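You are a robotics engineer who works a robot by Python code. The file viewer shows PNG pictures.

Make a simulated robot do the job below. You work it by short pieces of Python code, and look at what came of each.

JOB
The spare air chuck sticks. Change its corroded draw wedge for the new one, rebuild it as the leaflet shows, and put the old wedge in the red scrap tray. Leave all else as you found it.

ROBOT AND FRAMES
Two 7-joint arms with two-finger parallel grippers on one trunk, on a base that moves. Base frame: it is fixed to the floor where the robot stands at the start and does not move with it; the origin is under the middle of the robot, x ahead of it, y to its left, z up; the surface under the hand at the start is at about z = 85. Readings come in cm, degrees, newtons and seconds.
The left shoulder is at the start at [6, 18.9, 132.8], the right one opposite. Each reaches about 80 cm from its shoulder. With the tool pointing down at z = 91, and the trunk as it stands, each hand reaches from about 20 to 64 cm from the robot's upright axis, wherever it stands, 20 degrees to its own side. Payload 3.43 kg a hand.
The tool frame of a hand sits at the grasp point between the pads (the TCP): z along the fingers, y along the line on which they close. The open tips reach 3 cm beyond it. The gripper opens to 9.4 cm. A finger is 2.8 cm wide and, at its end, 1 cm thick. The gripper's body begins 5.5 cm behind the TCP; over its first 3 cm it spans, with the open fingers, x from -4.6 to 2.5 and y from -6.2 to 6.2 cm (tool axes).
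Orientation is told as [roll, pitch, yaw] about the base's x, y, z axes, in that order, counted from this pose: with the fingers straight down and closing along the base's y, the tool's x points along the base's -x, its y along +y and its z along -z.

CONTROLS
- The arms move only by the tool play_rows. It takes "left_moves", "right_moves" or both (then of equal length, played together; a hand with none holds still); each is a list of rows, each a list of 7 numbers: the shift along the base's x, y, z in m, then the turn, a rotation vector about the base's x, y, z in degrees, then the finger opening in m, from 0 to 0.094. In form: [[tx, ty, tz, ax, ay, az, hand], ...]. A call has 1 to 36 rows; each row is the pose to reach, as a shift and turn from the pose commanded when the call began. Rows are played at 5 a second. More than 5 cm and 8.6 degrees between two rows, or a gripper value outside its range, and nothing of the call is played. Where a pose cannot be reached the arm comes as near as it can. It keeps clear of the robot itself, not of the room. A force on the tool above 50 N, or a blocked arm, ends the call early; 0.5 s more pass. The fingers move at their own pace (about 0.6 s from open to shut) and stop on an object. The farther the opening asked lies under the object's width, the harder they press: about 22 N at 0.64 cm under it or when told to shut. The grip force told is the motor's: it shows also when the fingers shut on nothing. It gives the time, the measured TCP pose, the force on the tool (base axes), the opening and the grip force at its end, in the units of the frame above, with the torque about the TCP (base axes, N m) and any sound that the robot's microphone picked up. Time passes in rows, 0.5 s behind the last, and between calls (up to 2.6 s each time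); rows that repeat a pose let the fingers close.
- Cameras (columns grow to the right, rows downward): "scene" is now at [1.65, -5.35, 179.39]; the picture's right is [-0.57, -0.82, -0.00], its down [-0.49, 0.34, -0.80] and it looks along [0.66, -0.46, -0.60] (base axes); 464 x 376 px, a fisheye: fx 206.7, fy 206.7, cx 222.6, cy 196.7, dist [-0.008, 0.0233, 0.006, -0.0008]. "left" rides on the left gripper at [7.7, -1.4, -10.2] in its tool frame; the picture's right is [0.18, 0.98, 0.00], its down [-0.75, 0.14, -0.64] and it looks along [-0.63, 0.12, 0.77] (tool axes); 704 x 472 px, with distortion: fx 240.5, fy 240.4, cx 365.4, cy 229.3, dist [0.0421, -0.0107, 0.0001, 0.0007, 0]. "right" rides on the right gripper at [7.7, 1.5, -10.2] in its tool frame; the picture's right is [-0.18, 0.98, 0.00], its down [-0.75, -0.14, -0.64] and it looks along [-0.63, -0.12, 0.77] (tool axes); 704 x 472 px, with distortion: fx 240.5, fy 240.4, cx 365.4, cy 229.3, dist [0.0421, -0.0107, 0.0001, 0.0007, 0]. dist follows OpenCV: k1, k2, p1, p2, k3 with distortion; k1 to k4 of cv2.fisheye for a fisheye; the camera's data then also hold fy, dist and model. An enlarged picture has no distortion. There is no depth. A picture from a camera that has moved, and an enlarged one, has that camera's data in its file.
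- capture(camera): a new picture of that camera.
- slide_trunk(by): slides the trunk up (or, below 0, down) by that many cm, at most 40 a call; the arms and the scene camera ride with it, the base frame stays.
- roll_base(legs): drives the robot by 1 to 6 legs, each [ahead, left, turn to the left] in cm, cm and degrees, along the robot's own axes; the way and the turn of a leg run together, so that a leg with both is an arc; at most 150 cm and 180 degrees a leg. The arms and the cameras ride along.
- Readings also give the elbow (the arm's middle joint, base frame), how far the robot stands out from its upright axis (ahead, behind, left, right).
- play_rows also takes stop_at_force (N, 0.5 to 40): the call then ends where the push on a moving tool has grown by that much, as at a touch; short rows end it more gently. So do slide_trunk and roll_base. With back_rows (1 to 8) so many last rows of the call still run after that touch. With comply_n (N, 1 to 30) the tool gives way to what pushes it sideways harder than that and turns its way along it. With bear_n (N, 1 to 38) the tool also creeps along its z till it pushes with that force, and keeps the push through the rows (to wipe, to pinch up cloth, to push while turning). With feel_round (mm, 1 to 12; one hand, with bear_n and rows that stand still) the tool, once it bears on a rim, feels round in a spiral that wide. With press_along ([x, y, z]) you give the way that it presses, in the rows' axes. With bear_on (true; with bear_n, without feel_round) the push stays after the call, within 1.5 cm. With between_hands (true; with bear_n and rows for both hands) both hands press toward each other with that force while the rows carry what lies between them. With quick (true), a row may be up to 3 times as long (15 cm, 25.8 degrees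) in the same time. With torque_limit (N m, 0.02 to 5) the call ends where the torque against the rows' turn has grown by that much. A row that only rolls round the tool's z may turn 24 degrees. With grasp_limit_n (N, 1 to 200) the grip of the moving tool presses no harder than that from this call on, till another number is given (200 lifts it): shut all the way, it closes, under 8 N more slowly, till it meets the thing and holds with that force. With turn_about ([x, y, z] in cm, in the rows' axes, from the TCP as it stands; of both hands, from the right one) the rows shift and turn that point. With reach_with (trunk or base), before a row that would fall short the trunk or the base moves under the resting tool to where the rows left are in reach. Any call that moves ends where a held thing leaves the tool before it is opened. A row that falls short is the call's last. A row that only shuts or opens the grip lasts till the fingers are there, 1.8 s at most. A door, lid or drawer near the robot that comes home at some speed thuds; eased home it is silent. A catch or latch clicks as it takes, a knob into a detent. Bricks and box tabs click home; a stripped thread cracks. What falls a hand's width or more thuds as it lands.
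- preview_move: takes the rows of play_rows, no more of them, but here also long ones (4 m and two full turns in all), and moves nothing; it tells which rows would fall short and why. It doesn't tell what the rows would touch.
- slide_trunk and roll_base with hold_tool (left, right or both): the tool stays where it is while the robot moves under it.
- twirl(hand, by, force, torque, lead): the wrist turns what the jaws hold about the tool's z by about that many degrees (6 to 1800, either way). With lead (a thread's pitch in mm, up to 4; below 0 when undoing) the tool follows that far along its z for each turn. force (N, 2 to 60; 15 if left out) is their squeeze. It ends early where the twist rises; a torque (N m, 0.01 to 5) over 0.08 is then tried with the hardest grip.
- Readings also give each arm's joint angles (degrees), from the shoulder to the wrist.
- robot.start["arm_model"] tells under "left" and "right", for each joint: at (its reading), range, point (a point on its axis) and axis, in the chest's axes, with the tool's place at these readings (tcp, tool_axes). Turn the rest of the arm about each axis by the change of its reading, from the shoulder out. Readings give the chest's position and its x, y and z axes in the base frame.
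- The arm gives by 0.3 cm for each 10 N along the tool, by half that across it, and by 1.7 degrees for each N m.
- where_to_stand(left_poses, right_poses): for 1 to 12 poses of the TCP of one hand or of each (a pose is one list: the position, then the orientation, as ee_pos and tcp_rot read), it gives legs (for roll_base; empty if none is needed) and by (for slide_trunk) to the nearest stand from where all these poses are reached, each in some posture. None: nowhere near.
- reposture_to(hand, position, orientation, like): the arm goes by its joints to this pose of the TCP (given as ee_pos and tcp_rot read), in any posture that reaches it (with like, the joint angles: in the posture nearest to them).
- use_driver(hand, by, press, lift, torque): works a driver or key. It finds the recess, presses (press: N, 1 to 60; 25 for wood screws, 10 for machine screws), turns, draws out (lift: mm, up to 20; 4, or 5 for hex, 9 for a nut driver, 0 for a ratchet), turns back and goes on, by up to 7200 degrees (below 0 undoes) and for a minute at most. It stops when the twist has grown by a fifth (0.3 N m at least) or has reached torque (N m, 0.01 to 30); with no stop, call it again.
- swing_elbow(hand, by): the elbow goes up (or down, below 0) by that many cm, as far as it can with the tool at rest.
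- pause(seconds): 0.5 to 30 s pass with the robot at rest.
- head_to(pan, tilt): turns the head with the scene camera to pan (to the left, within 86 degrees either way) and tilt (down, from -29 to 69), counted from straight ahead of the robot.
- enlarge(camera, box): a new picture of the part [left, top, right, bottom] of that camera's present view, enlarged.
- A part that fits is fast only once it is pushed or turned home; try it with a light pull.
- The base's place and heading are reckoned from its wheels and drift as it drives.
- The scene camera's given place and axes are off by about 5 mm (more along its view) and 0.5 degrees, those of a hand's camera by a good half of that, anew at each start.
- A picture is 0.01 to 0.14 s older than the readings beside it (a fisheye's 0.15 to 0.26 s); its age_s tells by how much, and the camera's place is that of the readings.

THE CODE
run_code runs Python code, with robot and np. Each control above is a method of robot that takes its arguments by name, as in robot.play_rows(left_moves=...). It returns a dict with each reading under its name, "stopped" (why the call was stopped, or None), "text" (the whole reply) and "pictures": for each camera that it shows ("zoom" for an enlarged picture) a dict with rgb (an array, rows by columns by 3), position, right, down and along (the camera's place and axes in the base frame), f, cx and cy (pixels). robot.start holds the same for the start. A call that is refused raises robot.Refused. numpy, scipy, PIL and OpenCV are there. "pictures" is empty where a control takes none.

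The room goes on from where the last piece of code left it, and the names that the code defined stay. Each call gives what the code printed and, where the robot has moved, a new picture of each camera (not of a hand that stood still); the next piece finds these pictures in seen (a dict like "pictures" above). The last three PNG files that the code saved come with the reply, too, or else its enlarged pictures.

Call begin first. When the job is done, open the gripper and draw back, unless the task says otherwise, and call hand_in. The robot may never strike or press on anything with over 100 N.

Request:
begin()

```text
The code runs in /workdir/runs/start0.
clock: 0.0
left_ee_pos: [41.51, -0.36, 110.66]
left_tcp_rot: [0.0, 0.1, -0.1]
left_force: [-0.5, -0.3, 0.4]
left_moment: [-0.01, -0.01, -0.02]
left_grip_width: 9.41
left_grip_force: 0.1
left_joint angles: [-28.5, 36.5, 13.6, 100.6, 0.0, 29.2, 28.5]
left_elbow: [27.0, 7.39, 152.82]
right_ee_pos: [29.64, -39.75, 113.72]
right_tcp_rot: [0.1, 0.1, 0.0]
right_force: [-0.1, -0.4, 0.3]
right_moment: [-0.01, 0.02, 0.03]
right_grip_width: 9.42
right_grip_force: 0.0
right_joint angles: [41.5, 17.2, 22.9, 116.7, 0.0, 23.2, -41.5]
right_elbow: [19.36, -30.48, 157.93]
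trunk travel left (down, up): [-90.0, 9.0]
robot x, y, heading: [0.07, -0.06, -0.0]
stands out: [46.8, 23.0, 27.6, 46.0]
chest position: [0.19, -0.13, 132.78]
chest axes: [[1.0, 0.0, -0.0014], [0.0, 1.0, 0.0012], [0.0014, -0.0012, 1.0]]
head pan, tilt: [-34.7, 36.4]
at 0 s; pictures: scene, right, left
```

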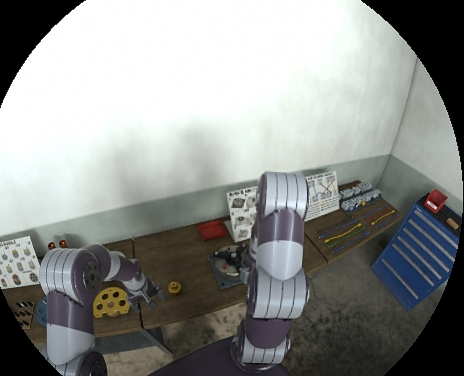

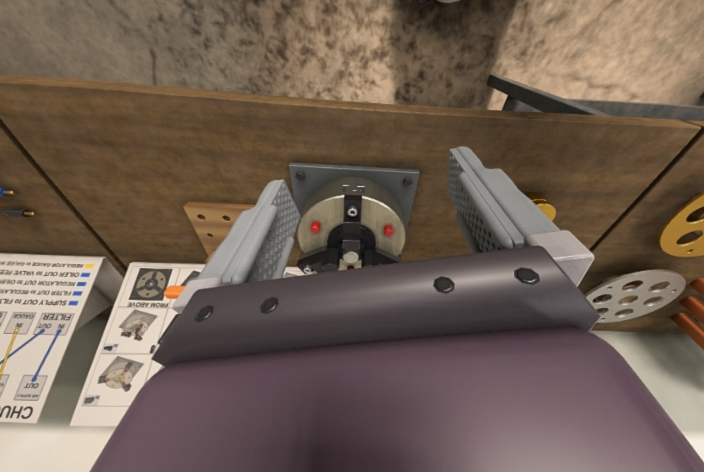

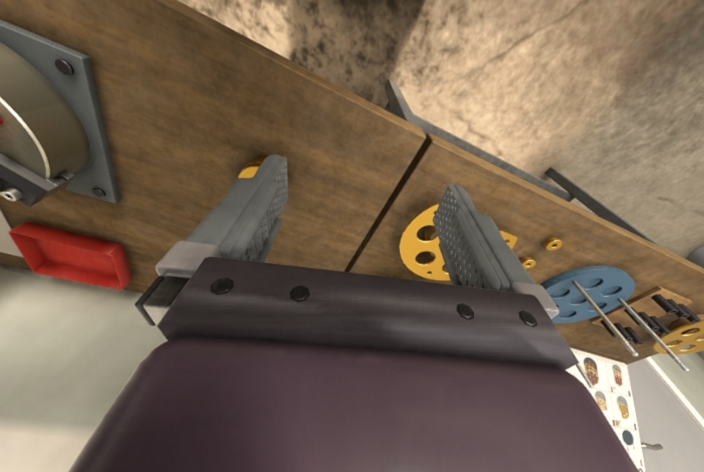

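```python
from PIL import Image
import cv2
def save(p,name,rot=False,scale=1):
    a=p['rgb'] if isinstance(p,dict) else p
    im=Image.fromarray(np.asarray(a).astype(np.uint8))
    if rot: im=im.rotate(180)
    if scale!=1: im=im.resize((int(im.width*scale),int(im.height*scale)),Image.LANCZOS)
    im.save(name)
r=robot.enlarge(camera='scene',box=[190,170,300,300]); save(r['pictures']['zoom'],'a.png')
r=robot.enlarge(camera='right',box=[260,140,440,290]); save(r['pictures']['zoom'],'b.png',True)
r=robot.enlarge(camera='right',box=[60,240,240,440]); save(r['pictures']['zoom'],'c.png',True)
print(r['text']); print({k:v for k,v in r['pictures']['zoom'].items() if k!='rgb'})
print(robot.start['arm_model'])
print({k:v for k,v in robot.start['pictures']['right'].items() if k!='rgb'})
```

```text
2.44 times; it has an f, cx and cy of its own
{'position': array([ 22.13, -38.36, 123.91]), 'right': array([1.837e-01, 9.830e-01, 5.000e-04]), 'down': array([ 0.7552, -0.1414,  0.6402]), 'along': array([ 0.6293, -0.1172, -0.7683]), 'f': 586.4, 'cx': 859.7, 'cy': -25.2, 'age_s': 0.04}
{'left': {'at': [-28.47, 36.47, 13.64, 100.62, 0.01, 29.24, 28.46], 'range': [[-129.0, 129.0], [-18.0, 155.0], [-26.0, 95.0], [2.0, 147.0], [-164.0, 164.0], [-115.0, 55.0], [-172.0, 172.0]], 'point': [[5.83, 19.04, -9.98], [5.82, 19.05, 0.02], [14.1, 14.56, 12.81], [26.75, 7.71, 20.35], [33.14, 4.24, 14.51], [41.06, -0.07, -1.52], [41.08, -0.08, -8.52]], 'axis': [[-0.0014, 0.0012, 1.0], [0.4767, 0.879, -0.0004], [0.4767, 0.879, -0.0004], [0.4767, 0.879, -0.0004], [-0.4309, 0.2341, 0.8715], [0.4767, 0.8791, -0.0005], [-0.0016, 0.0014, 1.0]], 'slides': [False, False, False, False, False, False, False], 'tcp': [41.1, -0.1, -22.02], 'tool_axes': [[-1.0, 0.0001, -0.0016], [0.0001, 1.0, -0.0014], [0.0016, -0.0014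, -1.0]]}, 'right': {'at': [41.45, 17.25, 22.89, 116.66, -0.01, 23.17, -41.45], 'range': [[-129.0, 129.0], [-18.0, 155.0], [-26.0, 95.0], [2.0, 147.0], [-164.0, 164.0], [-115.0, 55.0], [-172.0, 172.0]], 'point': [[5.83, -18.73, -9.93], [5.82, -18.72, 0.07], [9.33, -21.82, 15.24], [18.97, -30.33, 25.17], [23.92, -34.71, 18.59], [29.38, -39.53, 1.7], [29.39, -39.54, -5.3]], 'axis': [[0.0014, -0.0012, -1.0], [0.662, 0.7495, 0.0], [0.662, 0.7495, 0.0], [0.662, 0.7495, 0.0], [0.2965, -0.2619, -0.9184], [0.662, 0.7495, -0.0001], [0.0017, -0.0016, -1.0]], 'slides': [False, False, False, False, False, False, False], 'tcp': [29.41, -39.56, -18.8], 'tool_axes': [[-1.0, 0.0, -0.0017], [0.0, 1.0, -0.0016], [0.0017, -0.0016, -1.0]]}}
{'position': array([ 22.13, -38.36, 123.91]), 'right': array([1.837e-01, 9.830e-01, 5.000e-04]), 'down': array([ 0.7552, -0.1414,  0.6402]), 'along': array([ 0.6293, -0.1172, -0.7683]), 'f': 240.5, 'cx': 365.4, 'cy': 229.3, 'fy': 240.4, 'dist': array([ 0.0421, -0.0107,  0.0001,  0.0007,  0.    ]), 'model': 'radial', 'age_s': 0.04}
at 0 s; pictures: a.png, b.png, c.png
```

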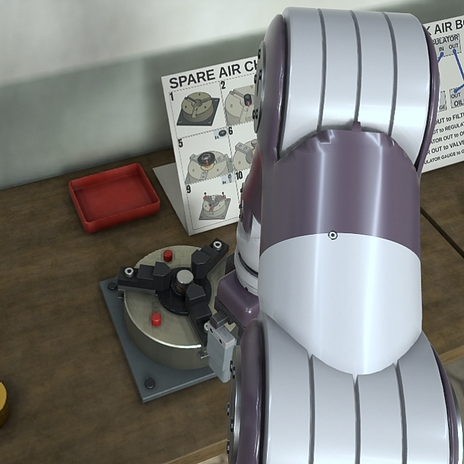

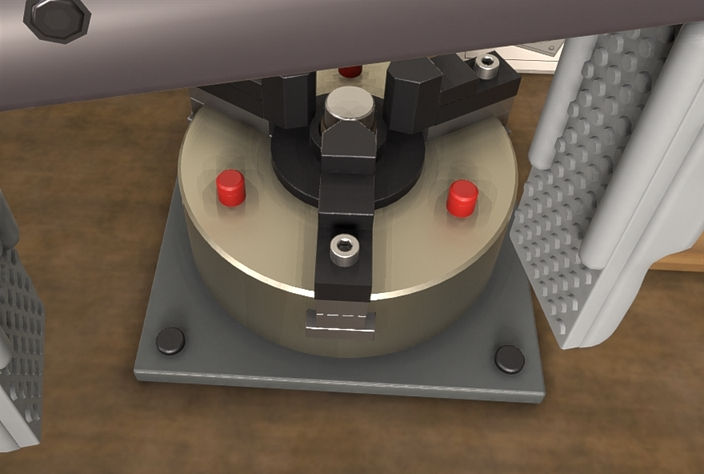

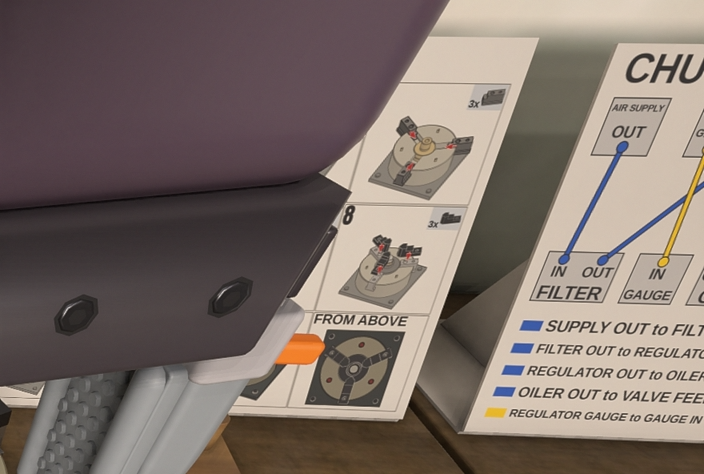

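```python
from scipy.spatial.transform import Rotation as Rot
np.set_printoptions(precision=2,suppress=True,linewidth=150)
def ray(p,u,v):
    f=p['f']; fy=p.get('fy',f)
    K=np.array([[f,0,p['cx']],[0,fy,p['cy']],[0,0,1.]])
    pt=np.array([[[u,v]]],float)
    if 'dist' in p and p.get('model')=='radial':
        x,y=cv2.undistortPoints(pt,K,np.array(p['dist'],float))[0,0]
    elif 'dist' in p and p['dist'] is not None and len(p['dist'])==4:
        x,y=cv2.fisheye.undistortPoints(pt,K,np.array(p['dist'],float))[0,0]
    else:
        x,y=(u-p['cx'])/f,(v-p['cy'])/fy
    d=x*np.array(p['right'])+y*np.array(p['down'])+np.array(p['along'])
    return np.array(p['position'],float),d/np.linalg.norm(d)
def onz(p,u,v,z):
    o,d=ray(p,u,v); return o+d*(z-o[2])/d[2]
def proj(p,P):
    P=np.atleast_2d(np.array(P,float))-np.array(p['position'])
    M=np.array([p['right'],p['down'],p['along']],float)
    c=np.linalg.solve(M.T,P.T).T
    f=p['f']; fy=p.get('fy',f)
    K=np.array([[f,0,p['cx']],[0,fy,p['cy']],[0,0,1.]])
    if 'dist' in p and p.get('model')=='radial':
        uv=cv2.projectPoints(c,np.zeros(3),np.zeros(3),K,np.array(p['dist'],float))[0][:,0]
    elif 'dist' in p and p['dist'] is not None and len(p['dist'])==4:
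        uv=cv2.fisheye.projectPoints(c[:,None,:],np.zeros(3),np.zeros(3),K,np.array(p['dist'],float))[0][:,0]
    else:
        uv=np.c_[c[:,0]/c[:,2]*f+p['cx'],c[:,1]/c[:,2]*fy+p['cy']]
    return uv if len(uv)>1 else uv[0]
def tri(obs):
    A=np.zeros((3,3));b=np.zeros(3);L=[]
    for p,u,v in obs:
        o,d=ray(p,u,v);M=np.eye(3)-np.outer(d,d);A+=M;b+=M@o;L.append((o,M))
    X=np.linalg.solve(A,b)
    return X,[round(float(np.linalg.norm(M@(X-o))),2) for o,M in L]
S=robot.start['pictures']
for n,uv in dict(platec1=(289,164),platec2=(420,169),edge1=(0,75),edge2=(690,122),board=(185,203),wedge=(545,208),leaf1=(130,263)).items():
    print(n,onz(S['right'],*uv,85))
for n,uv in dict(tray=(213,231),wedge=(174,289),leaf=(235,242),edge=(200,316),edge2=(330,260)).items():
    print(n,onz(S['scene'],*uv,85))
print(robot.start.keys())
```

```text
platec1 [ 37.32 -54.46  85.  ]
platec2 [ 42.35 -32.49  85.  ]
edge1 [ 18.5  -87.53  85.  ]
edge2 [42.43  6.99 85.  ]
board [ 41.31 -76.74  85.  ]
wedge [55.11 -9.35 85.  ]
leaf1 [ 53.94 -99.59  85.  ]
tray [ 79.87 -52.11  85.  ]
wedge [ 55.87 -12.96  85.  ]
leaf [ 64.57 -57.94  85.  ]
edge [ 36.25 -16.59  85.  ]
edge2 [ 18.   -94.31  85.  ]
dict_keys(['stopped', 'text', 'clock', 'left_ee_pos', 'left_tcp_rot', 'left_force', 'left_moment', 'left_grip_width', 'left_grip_force', 'left_joint angles', 'left_elbow', 'right_ee_pos', 'right_tcp_rot', 'right_force', 'right_moment', 'right_grip_width', 'right_grip_force', 'right_joint angles', 'right_elbow', 'trunk travel left (down, up)', 'robot x, y, heading', 'stands out', 'chest position', 'chest axes', 'head pan, tilt', 'pictures', 'arm_model'])
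at 0 s; pictures: none, as the robot has not moved
```

```python
r=robot.head_to(pan=-60,tilt=65)
save(robot.capture(camera='scene')['pictures']['scene'],'a.png',scale=2)
r=robot.head_to(pan=10,tilt=60)
save(robot.capture(camera='scene')['pictures']['scene'],'b.png',scale=2)
print(r['text'])
```

```text
clock: 3.1
left_ee_pos: [41.46, -0.36, 110.68]
left_tcp_rot: [0.0, 0.1, -0.1]
left_force: [0.2, 0.1, 0.3]
left_moment: [0.01, 0.01, 0.0]
left_grip_width: 9.41
left_grip_force: 0.0
left_joint angles: [-28.5, 36.4, 13.6, 100.7, 0.0, 29.3, 28.6]
left_elbow: [26.98, 7.32, 153.05]
right_ee_pos: [29.65, -39.78, 113.7]
right_tcp_rot: [0.1, 0.1, 0.0]
right_force: [-0.6, -0.1, -0.2]
right_moment: [0.01, 0.0, -0.01]
right_grip_width: 9.42
right_grip_force: 0.1
right_joint angles: [41.5, 17.4, 22.9, 116.5, 0.0, 23.3, -41.5]
right_elbow: [19.46, -30.72, 157.54]
trunk travel left (down, up): [-90.0, 9.0]
robot x, y, heading: [0.07, -0.06, -0.0]
stands out: [46.8, 23.0, 27.6, 46.1]
chest position: [0.19, -0.13, 132.78]
chest axes: [[1.0, 0.0, -0.0014], [0.0, 1.0, 0.0012], [0.0014, -0.0012, 1.0]]
head pan, tilt: [10.0, 59.9]
at 3 s; pictures: scene, a.png, b.png
```

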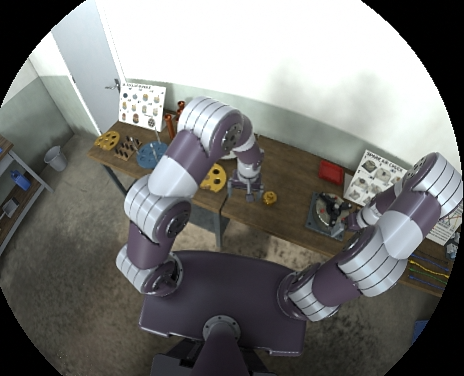

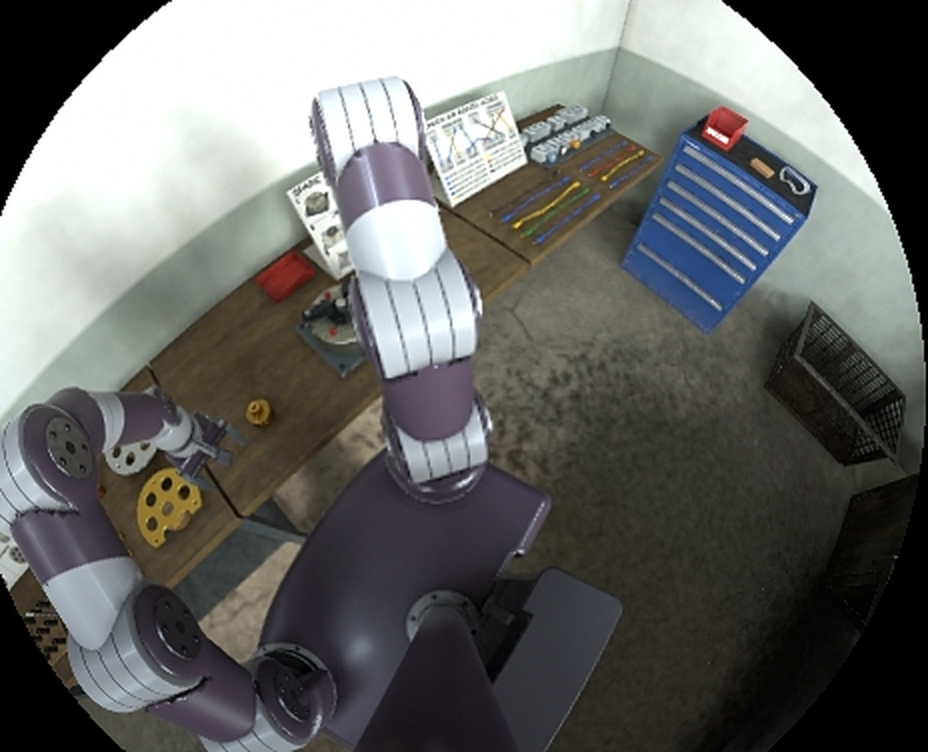

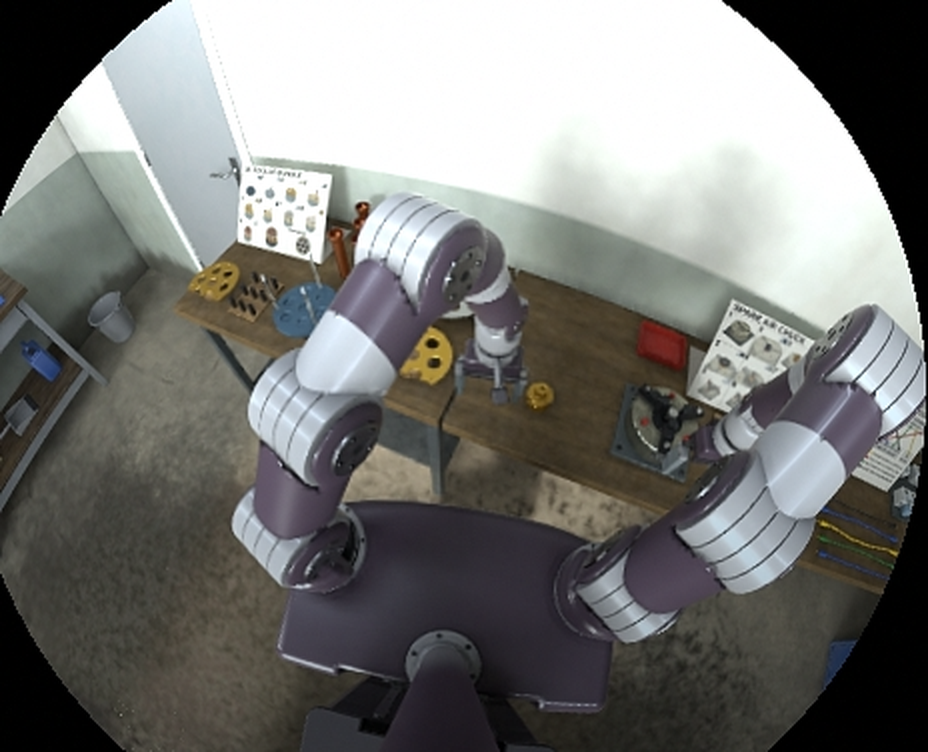

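```python
r=robot.roll_base(legs=[[0,0,-14.2],[0,-36,0]])
print(r['text'])
r=robot.head_to(pan=0,tilt=50)
save(robot.capture(camera='scene')['pictures']['scene'],'a.png',scale=2)
```

```text
clock: 6.6
left_ee_pos: [31.33, -45.18, 110.55]
left_tcp_rot: [-0.1, 0.1, -13.9]
left_force: [0.0, 0.0, -0.2]
left_moment: [0.01, -0.01, -0.01]
left_grip_width: 9.41
left_grip_force: 0.0
left_joint angles: [-28.4, 36.5, 13.6, 100.6, 0.0, 29.3, 28.4]
left_elbow: [19.15, -34.17, 153.3]
right_ee_pos: [10.37, -80.59, 113.84]
right_tcp_rot: [-0.1, 0.1, -13.8]
right_force: [-0.1, -0.4, -0.5]
right_moment: [0.02, -0.01, 0.02]
right_grip_width: 9.42
right_grip_force: 0.1
right_joint angles: [41.4, 17.2, 22.9, 116.7, 0.0, 23.3, -41.4]
right_elbow: [2.53, -69.71, 157.6]
trunk travel left (down, up): [-90.0, 9.0]
robot x, y, heading: [-8.73, -35.25, -14.1]
stands out: [46.8, 26.1, 27.8, 45.8]
chest position: [-8.61, -35.07, 132.77]
chest axes: [[0.9706, -0.2407, -0.0013], [0.2407, 0.9706, -0.0008], [0.0015, 0.0004, 1.0]]
head pan, tilt: [10.0, 59.9]
at 8 s; pictures: scene, right, left, a.png
```

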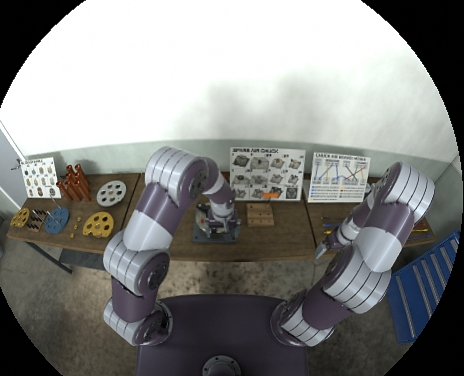

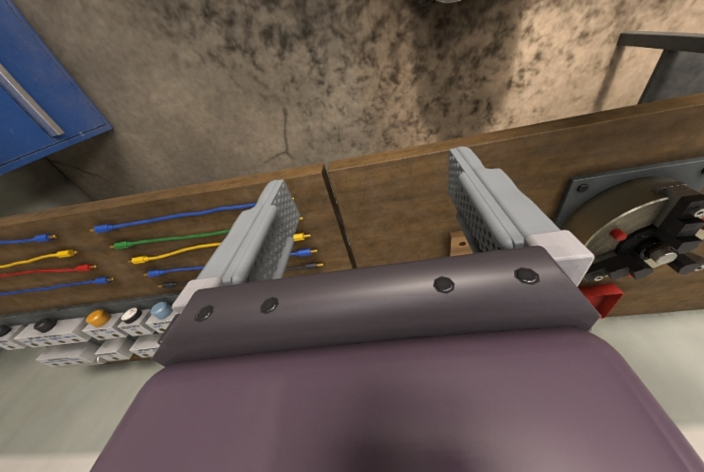

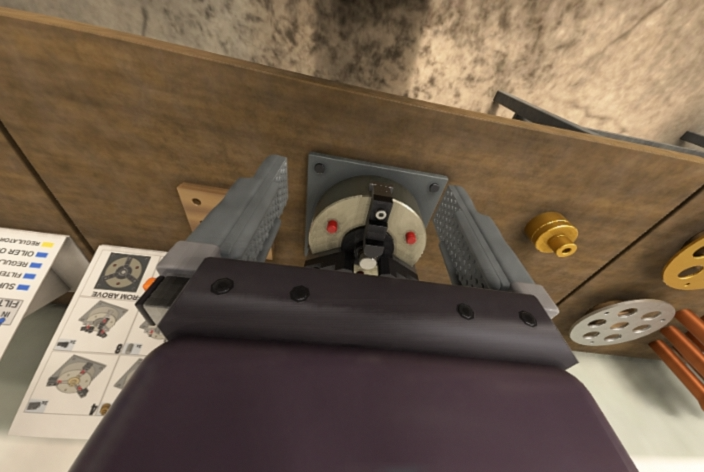

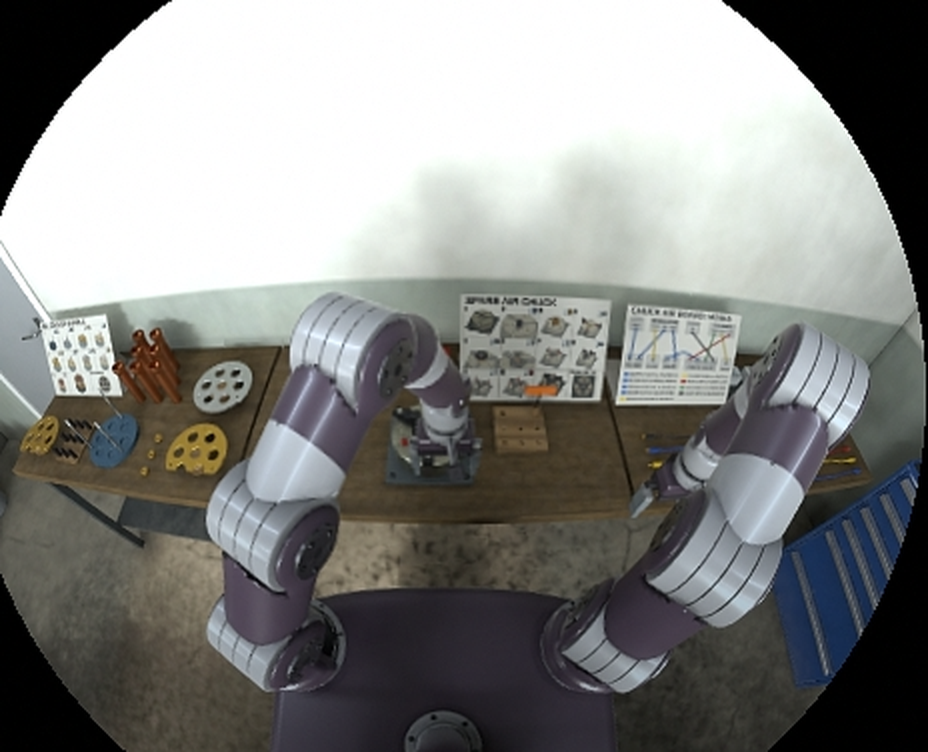

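```python
r=robot.enlarge(camera='scene',box=[226,142,310,226]); save(r['pictures']['zoom'],'a.png',scale=2); print(r['text'],r['pictures']['zoom']['rgb'].shape)
r=robot.enlarge(camera='scene',box=[235,185,285,235]); save(r['pictures']['zoom'],'b.png',scale=2); print(r['text'])
```

```text
5.04 times; it has an f, cx and cy of its own (464, 464, 3)
8.37 times; it has an f, cx and cy of its own
at 8 s; pictures: a.png, b.png
```

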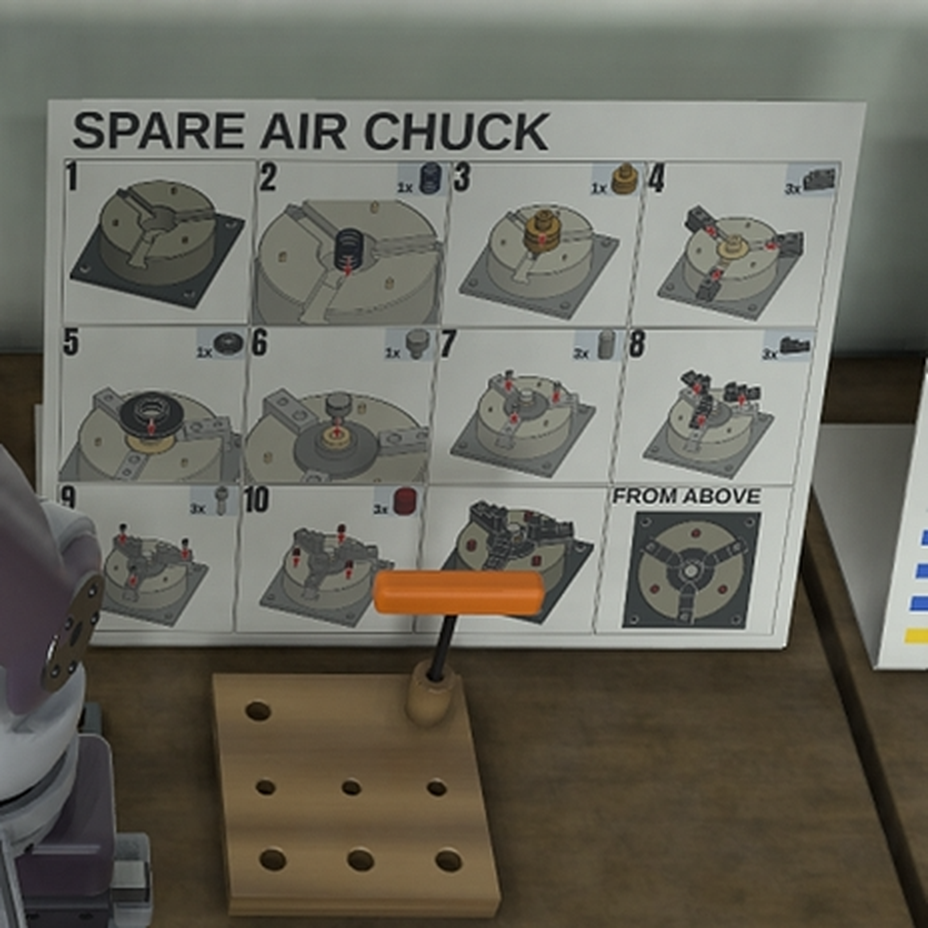

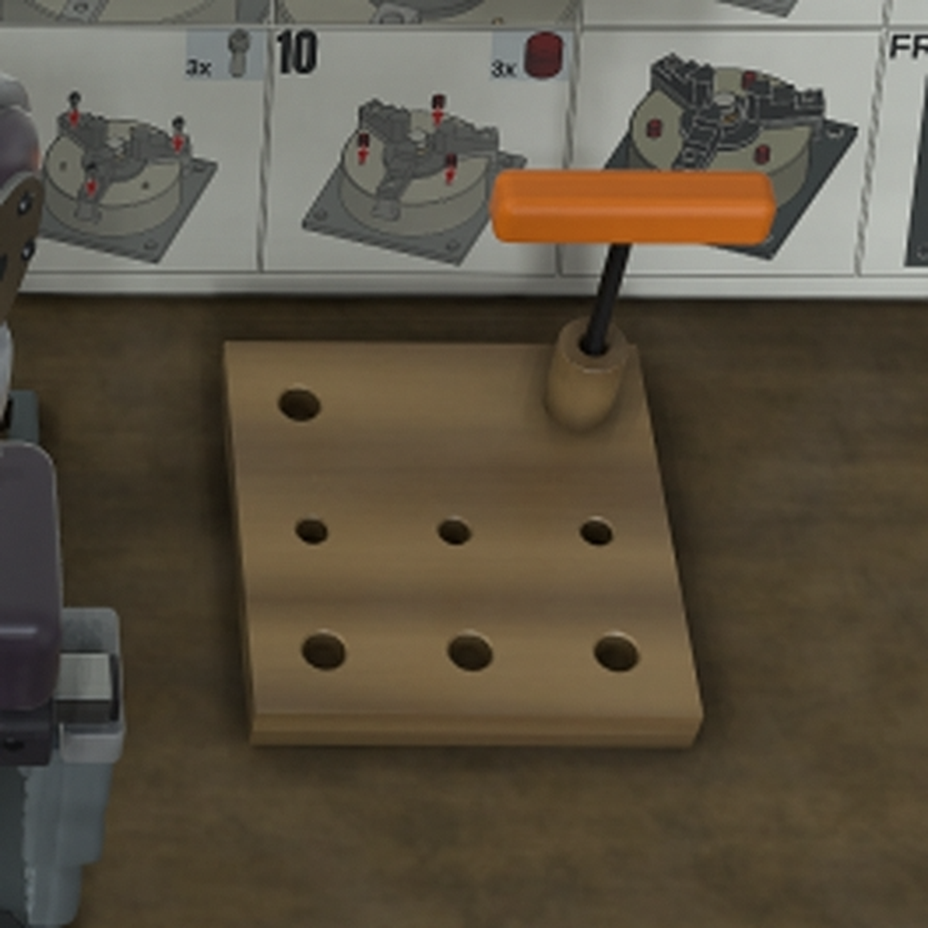

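```python
import time
TH=np.radians(-14.1)
RW=Rot.from_euler('z',TH).as_matrix()
OW=np.array([-8.73,-35.25,0])
def toW(P): return (np.array(P,float)-OW)@RW
def toB(P): return np.array(P,float)@RW.T+OW
Sc=robot.capture(camera='scene')['pictures']['scene']
for n,uv in dict(pl1=(193,243),pl2=(237,243),edge=(220,260),bd1=(247.3,226),bd2=(274.5,226),bd3=(247,203),leaf1=(234,201),leaf2=(301,201),wall=(280,172)).items():
    print(n,toW(onz(Sc,*uv,85)))
print('tray',toW([79.87,-52.11,85]),'wedge',toW([55.87,-12.96,85]))
print(toW(onz(seen['left'],553,235,86)))
```

```text
pl1 [48.96 14.88 85.  ]
pl2 [49.13 -7.13 85.  ]
edge [39.94  1.27 85.  ]
bd1 [ 59.12 -12.93  85.  ]
bd2 [ 58.84 -27.65  85.  ]
bd3 [ 74.54 -13.82  85.  ]
leaf1 [76.   -6.43 85.  ]
leaf2 [ 75.89 -47.04  85.  ]
wall [100.83 -38.3   85.  ]
tray [90.04  5.23 85.  ] wedge [57.22 37.36 85.  ]
[56.77 38.65 86.  ]
at 8 s; pictures: none, as the robot has not moved
```

```python
R0=np.diag([-1.,1,-1])
ST={}
def upd(r):
    for k,v in r.items():
        if k not in('pictures','text'): ST[k]=v
    return r
def rotB(e): return Rot.from_euler('xyz',e,degrees=True).as_matrix()@R0
def eulB(R): return Rot.from_matrix(R@R0.T).as_euler('xyz',degrees=True)
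def poseW(h):
    return toW(ST[h+'_ee_pos']), RW.T@rotB(ST[h+'_tcp_rot'])
def ori(yaw=0,pitch=0,roll=0):
    # in W frame; pitch<0 points the fingers forward (+x)
    return Rot.from_euler('xyz',[roll,pitch,yaw],degrees=True).as_matrix()@R0
GR={'left':0.094,'right':0.094}
def brief(h,r=None):
    p,R=poseW(h)
    s=f"{h} p={p} e={eulB(R)} F={np.array(ST[h+'_force'])@RW} M={np.array(ST[h+'_moment'])@RW} w={ST[h+'_grip_width']} gf={ST[h+'_grip_force']}"
    if r is not None:
        if r.get('stopped'): s+=f" STOP={r['stopped']}"
        for l in r['text'].split('\n'):
            k=l.split(':')[0]
            if not (k.startswith(('left_','right_','clock','trunk travel','robot x','stands out','chest ','head pan'))) or 'mean' in k: s+=' | '+l
    print(s)
def mkrows(h,wps,step=3.0,astep=6.0,g=None):
    # wps: list of (pos W, R W or None); returns rows relative to the present pose
    p0,Rs=poseW(h); rows=[]; pp,Rp=p0,Rs
    g=GR[h] if g is None else g
    for p,R in wps:
        p=pp if p is None else np.array(p,float); R=Rp if R is None else R
        rv=Rot.from_matrix(R@Rp.T).as_rotvec()
        n=max(1,int(np.ceil(max(np.linalg.norm(p-pp)/step,np.degrees(np.linalg.norm(rv))/astep))))
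        for i in range(1,n+1):
            pi=pp+(p-pp)*i/n; Ri=Rot.from_rotvec(rv*i/n).as_matrix()@Rp
            rows.append(list(RW@(pi-p0)/100)+list(RW@Rot.from_matrix(Ri@Rs.T).as_rotvec(degrees=True))+[g])
        pp,Rp=p,R
    return rows
def play(h,rows,quiet=False,**kw):
    r=upd(robot.play_rows(**{h+'_moves':[[float(x) for x in q] for q in rows]},**kw))
    GR[h]=rows[-1][6]
    if not quiet or r.get('stopped'): brief(h,r)
    return r
def go(h,p=None,R=None,step=3.0,astep=6.0,g=None,quiet=False,**kw):
    while True:
        rows=mkrows(h,[(p,R)],step,astep,g)
        if len(rows)<=36: return play(h,rows,quiet,**kw)
        r=play(h,rows[:36],True,**kw)
        if r.get('stopped'): return r
def prev(h,wps):
    rows=mkrows(h,wps,step=50,astep=60)
    r=robot.preview_move(**{h+'_moves':[[float(x) for x in q] for q in rows]}); print(r['text']); return r
def cap(c):
    p=robot.capture(camera=c)['pictures'][c]; return picW(p)
def picW(p):
    q=dict(p); q['position']=toW(p['position'])
    for k in('right','down','along'): q[k]=np.array(p[k],float)@RW
    return q
def zoom(c,box):
    return picW(robot.enlarge(camera=c,box=[int(round(b)) for b in box])['pictures']['zoom'])
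upd(robot.pause(seconds=0.5)); brief('left'); brief('right')
go('left',[30,30,115],ori(0))
r=upd(robot.roll_base(legs=[[17,0,0]],stop_at_force=20)); print(r['text'])
```

```text
left p=[ 41.21  -0.12 110.55] e=[0.  0.1 0.2] F=[0.48 0.12 0.1 ] M=[-0.01 -0.01 -0.04] w=9.41 gf=0.1
right p=[ 29.67 -39.55 113.65] e=[0.  0.1 0.3] F=[ 0.73 -0.02  0.  ] M=[-0.03  0.01 -0.02] w=9.42 gf=0.0
left p=[ 29.86  30.07 115.1 ] e=[-0.2  0.   0.1] F=[-0.15  0.17  0.6 ] M=[-0.04  0.01 -0.02] w=9.41 gf=0.0 | left joints allow a turn about the tool's z of: [140.0, -190.0]
clock: 14.8
left_ee_pos: [44.39, -17.38, 115.11]
left_tcp_rot: [0.1, 0.1, -14.0]
left_force: [0.5, -0.6, -0.3]
left_moment: [-0.02, 0.03, 0.03]
left_grip_width: 9.41
left_grip_force: 0.0
left_joint angles: [24.7, 11.1, 20.6, 129.1, -0.2, 19.3, -24.5]
left_elbow: [31.93, -19.58, 160.29]
right_ee_pos: [27.13, -84.95, 113.8]
right_tcp_rot: [0.0, 0.2, -13.8]
right_force: [0.7, 0.1, 0.4]
right_moment: [-0.01, 0.03, 0.03]
right_grip_width: 9.42
right_grip_force: 0.0
right_joint angles: [41.4, 17.4, 22.9, 116.5, 0.0, 23.3, -41.4]
right_elbow: [19.09, -73.75, 157.9]
trunk travel left (down, up): [-90.0, 9.0]
robot x, y, heading: [7.8, -39.25, -14.1]
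stands out: [35.5, 25.9, 36.2, 46.0]
chest position: [7.9, -39.17, 132.78]
chest axes: [[0.9705, -0.241, -0.0018], [0.241, 0.9705, 0.0003], [0.0017, -0.0007, 1.0]]
head pan, tilt: [-0.1, 50.0]
at 15 s; pictures: scene, right, left
```

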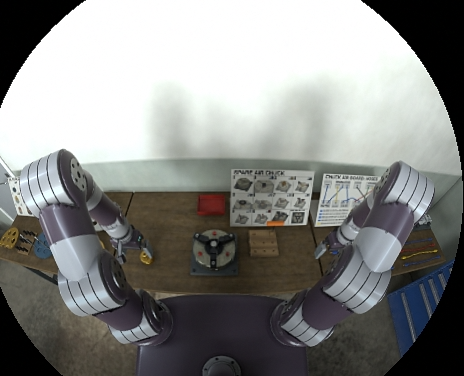

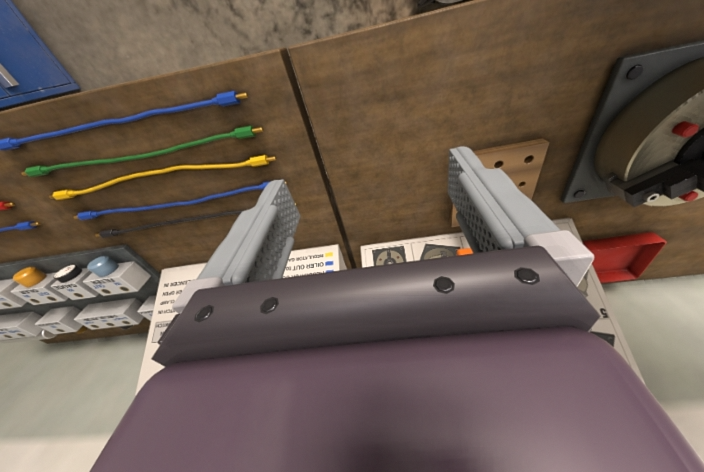

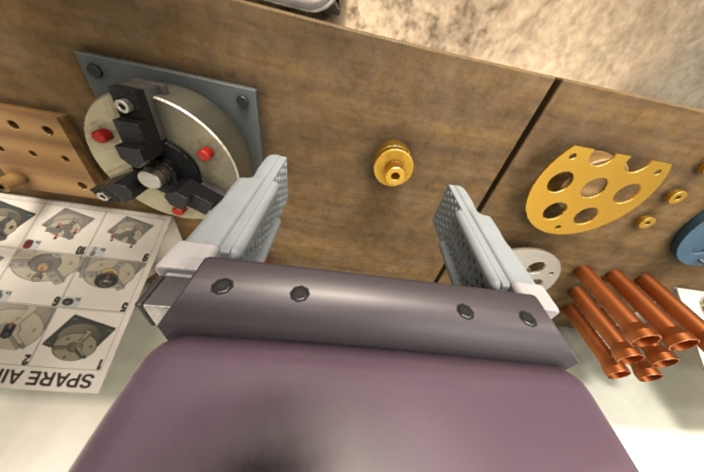

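```python
OW=np.array([7.8,-39.25,0])
print(ori(0,-55)[:,2])
prev('right',[([40,-27,114],ori(0,-45))])
go('right',[40,-27,114],ori(0,-45))
save(cap('right'),'a.png',True)
```

```text
[ 0.82  0.   -0.57]
every row is in reach
right p=[ 39.66 -27.23 114.21] e=[  0.3 -45.   -0.3] F=[-0.07 -0.95 -0.4 ] M=[ 0.03  0.01 -0.02] w=9.42 gf=0.1 | right joints allow a turn about the tool's z of: [350.0, 0.0]
at 18 s; pictures: scene, right, a.png
```

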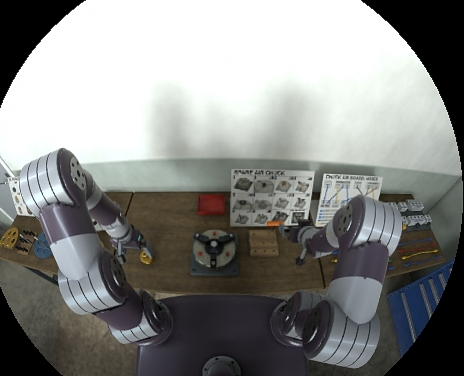

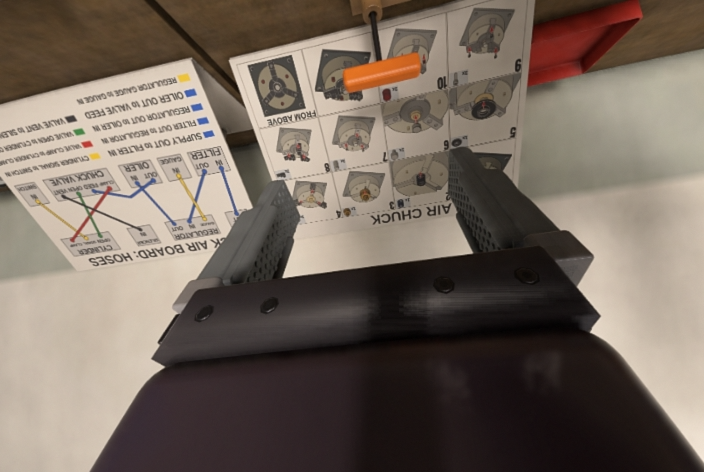

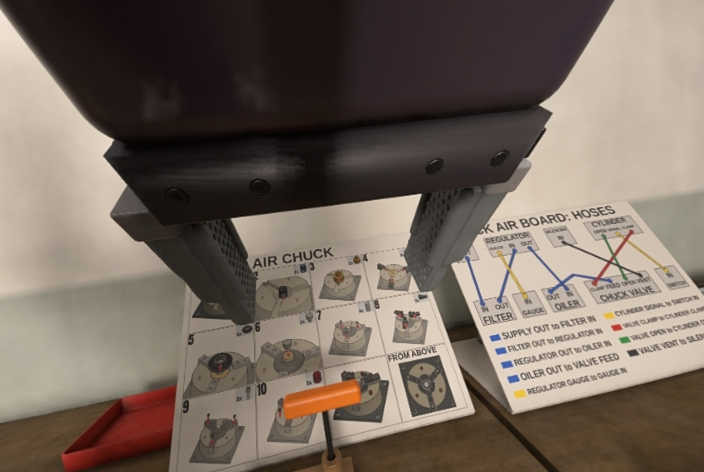

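```python
print(ST['right_joint angles'])
save(zoom('right',[280,140,460,230]),'a.png',True,1.5)
save(zoom('right',[380,60,530,170]),'b.png',True,1.5)
save(zoom('right',[260,100,400,180]),'c.png',True,1.5)
```

```text
[23.6, -17.8, 73.8, 108.4, 147.1, 31.2, -167.9]
at 18 s; pictures: a.png, b.png, c.png
```

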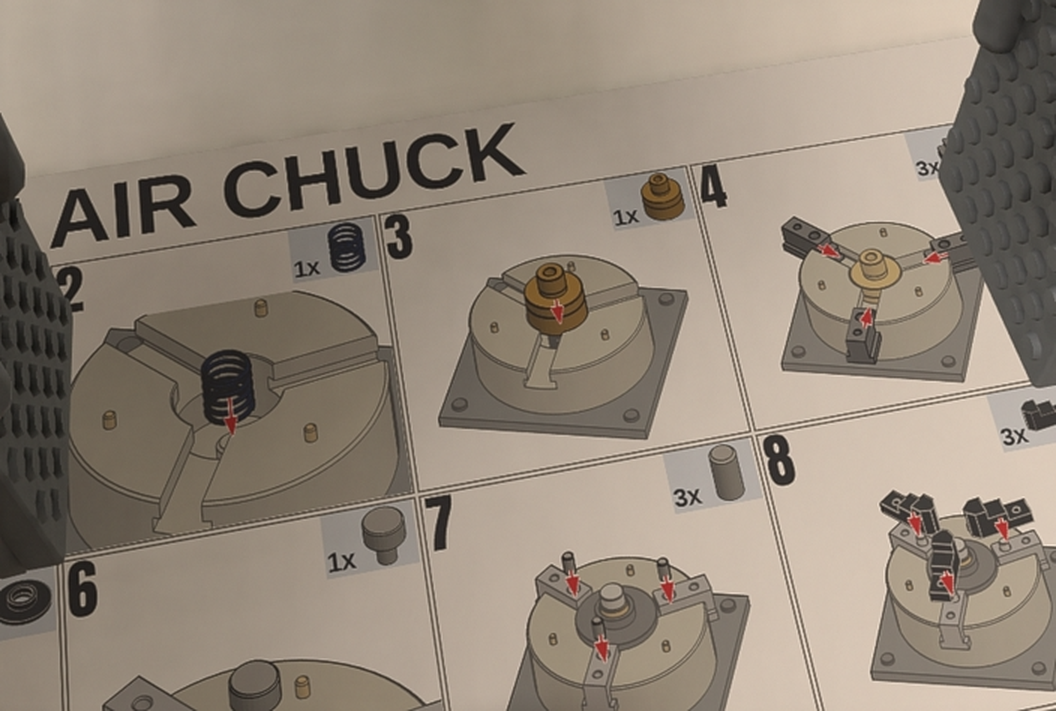

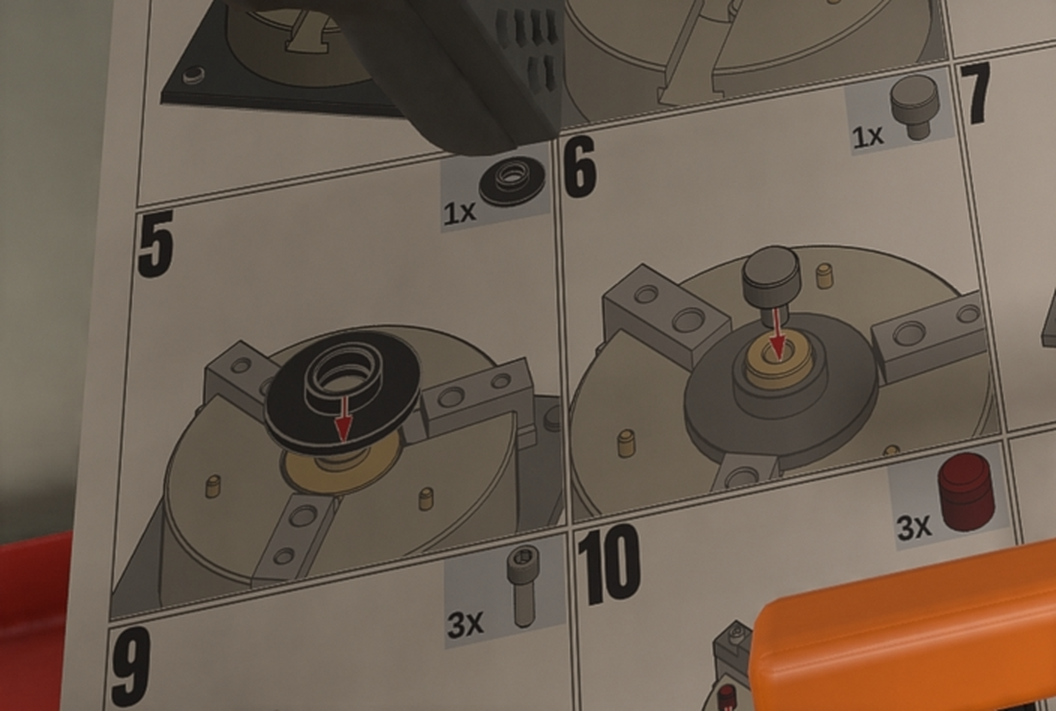

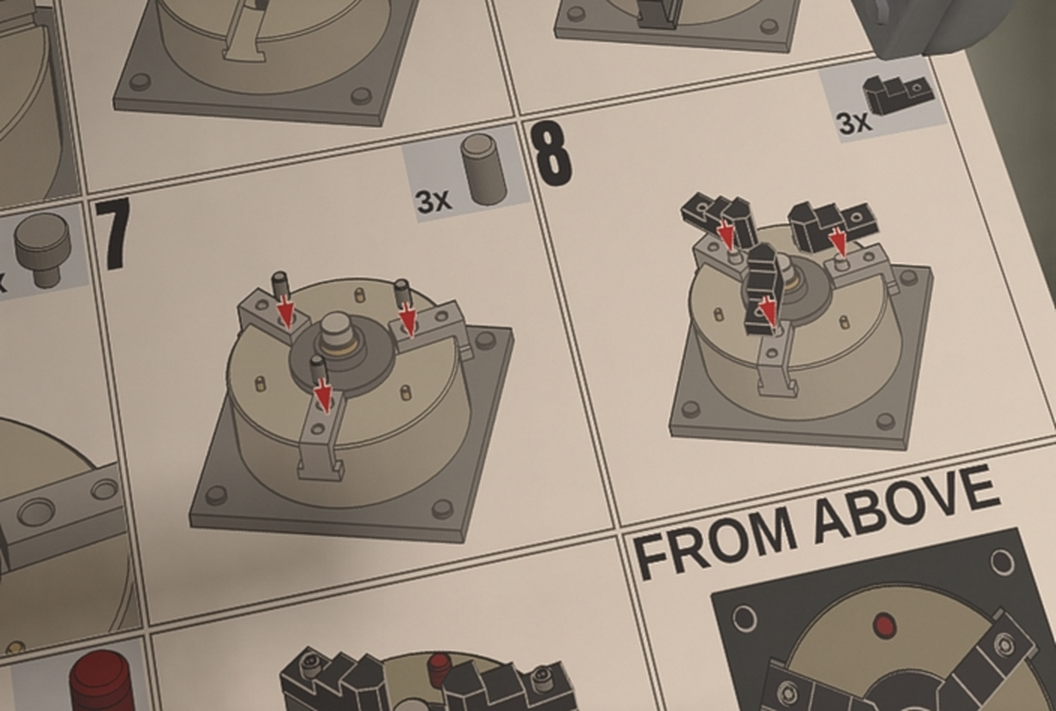

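```python
go('right',[44,-35,122],ori(0,-45))
p=cap('right'); save(p,'a.png',True)
```

```text
right p=[ 43.99 -34.67 121.98] e=[  0.3 -45.   -0.2] F=[ 0.1   0.02 -0.4 ] M=[ 0.04  0.02 -0.01] w=9.42 gf=0.0 | right joints allow a turn about the tool's z of: [330.0, -50.0]
at 19 s; pictures: scene, right, a.png
```

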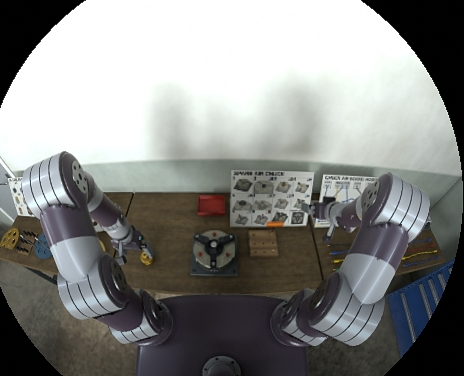

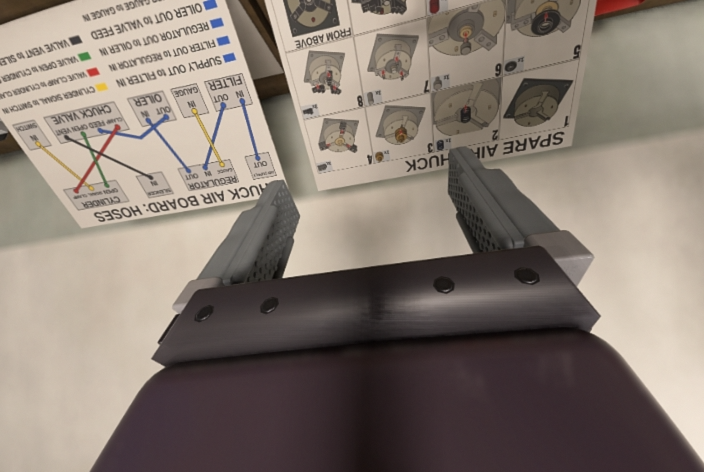

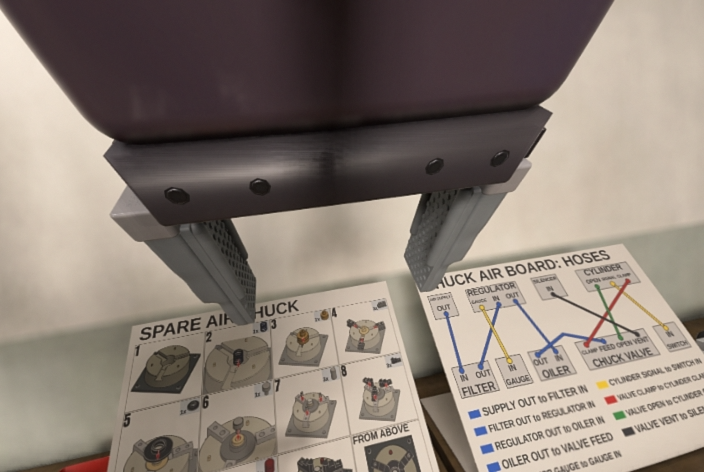

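```python
save(zoom('right',[305,108,405,178]),'a.png',True,1.5)
save(zoom('right',[430,65,580,150]),'b.png',True,1.5)
save(zoom('scene',[183,220,245,282]),'c.png',False,2)
```

```text
at 19 s; pictures: a.png, b.png, c.png
```

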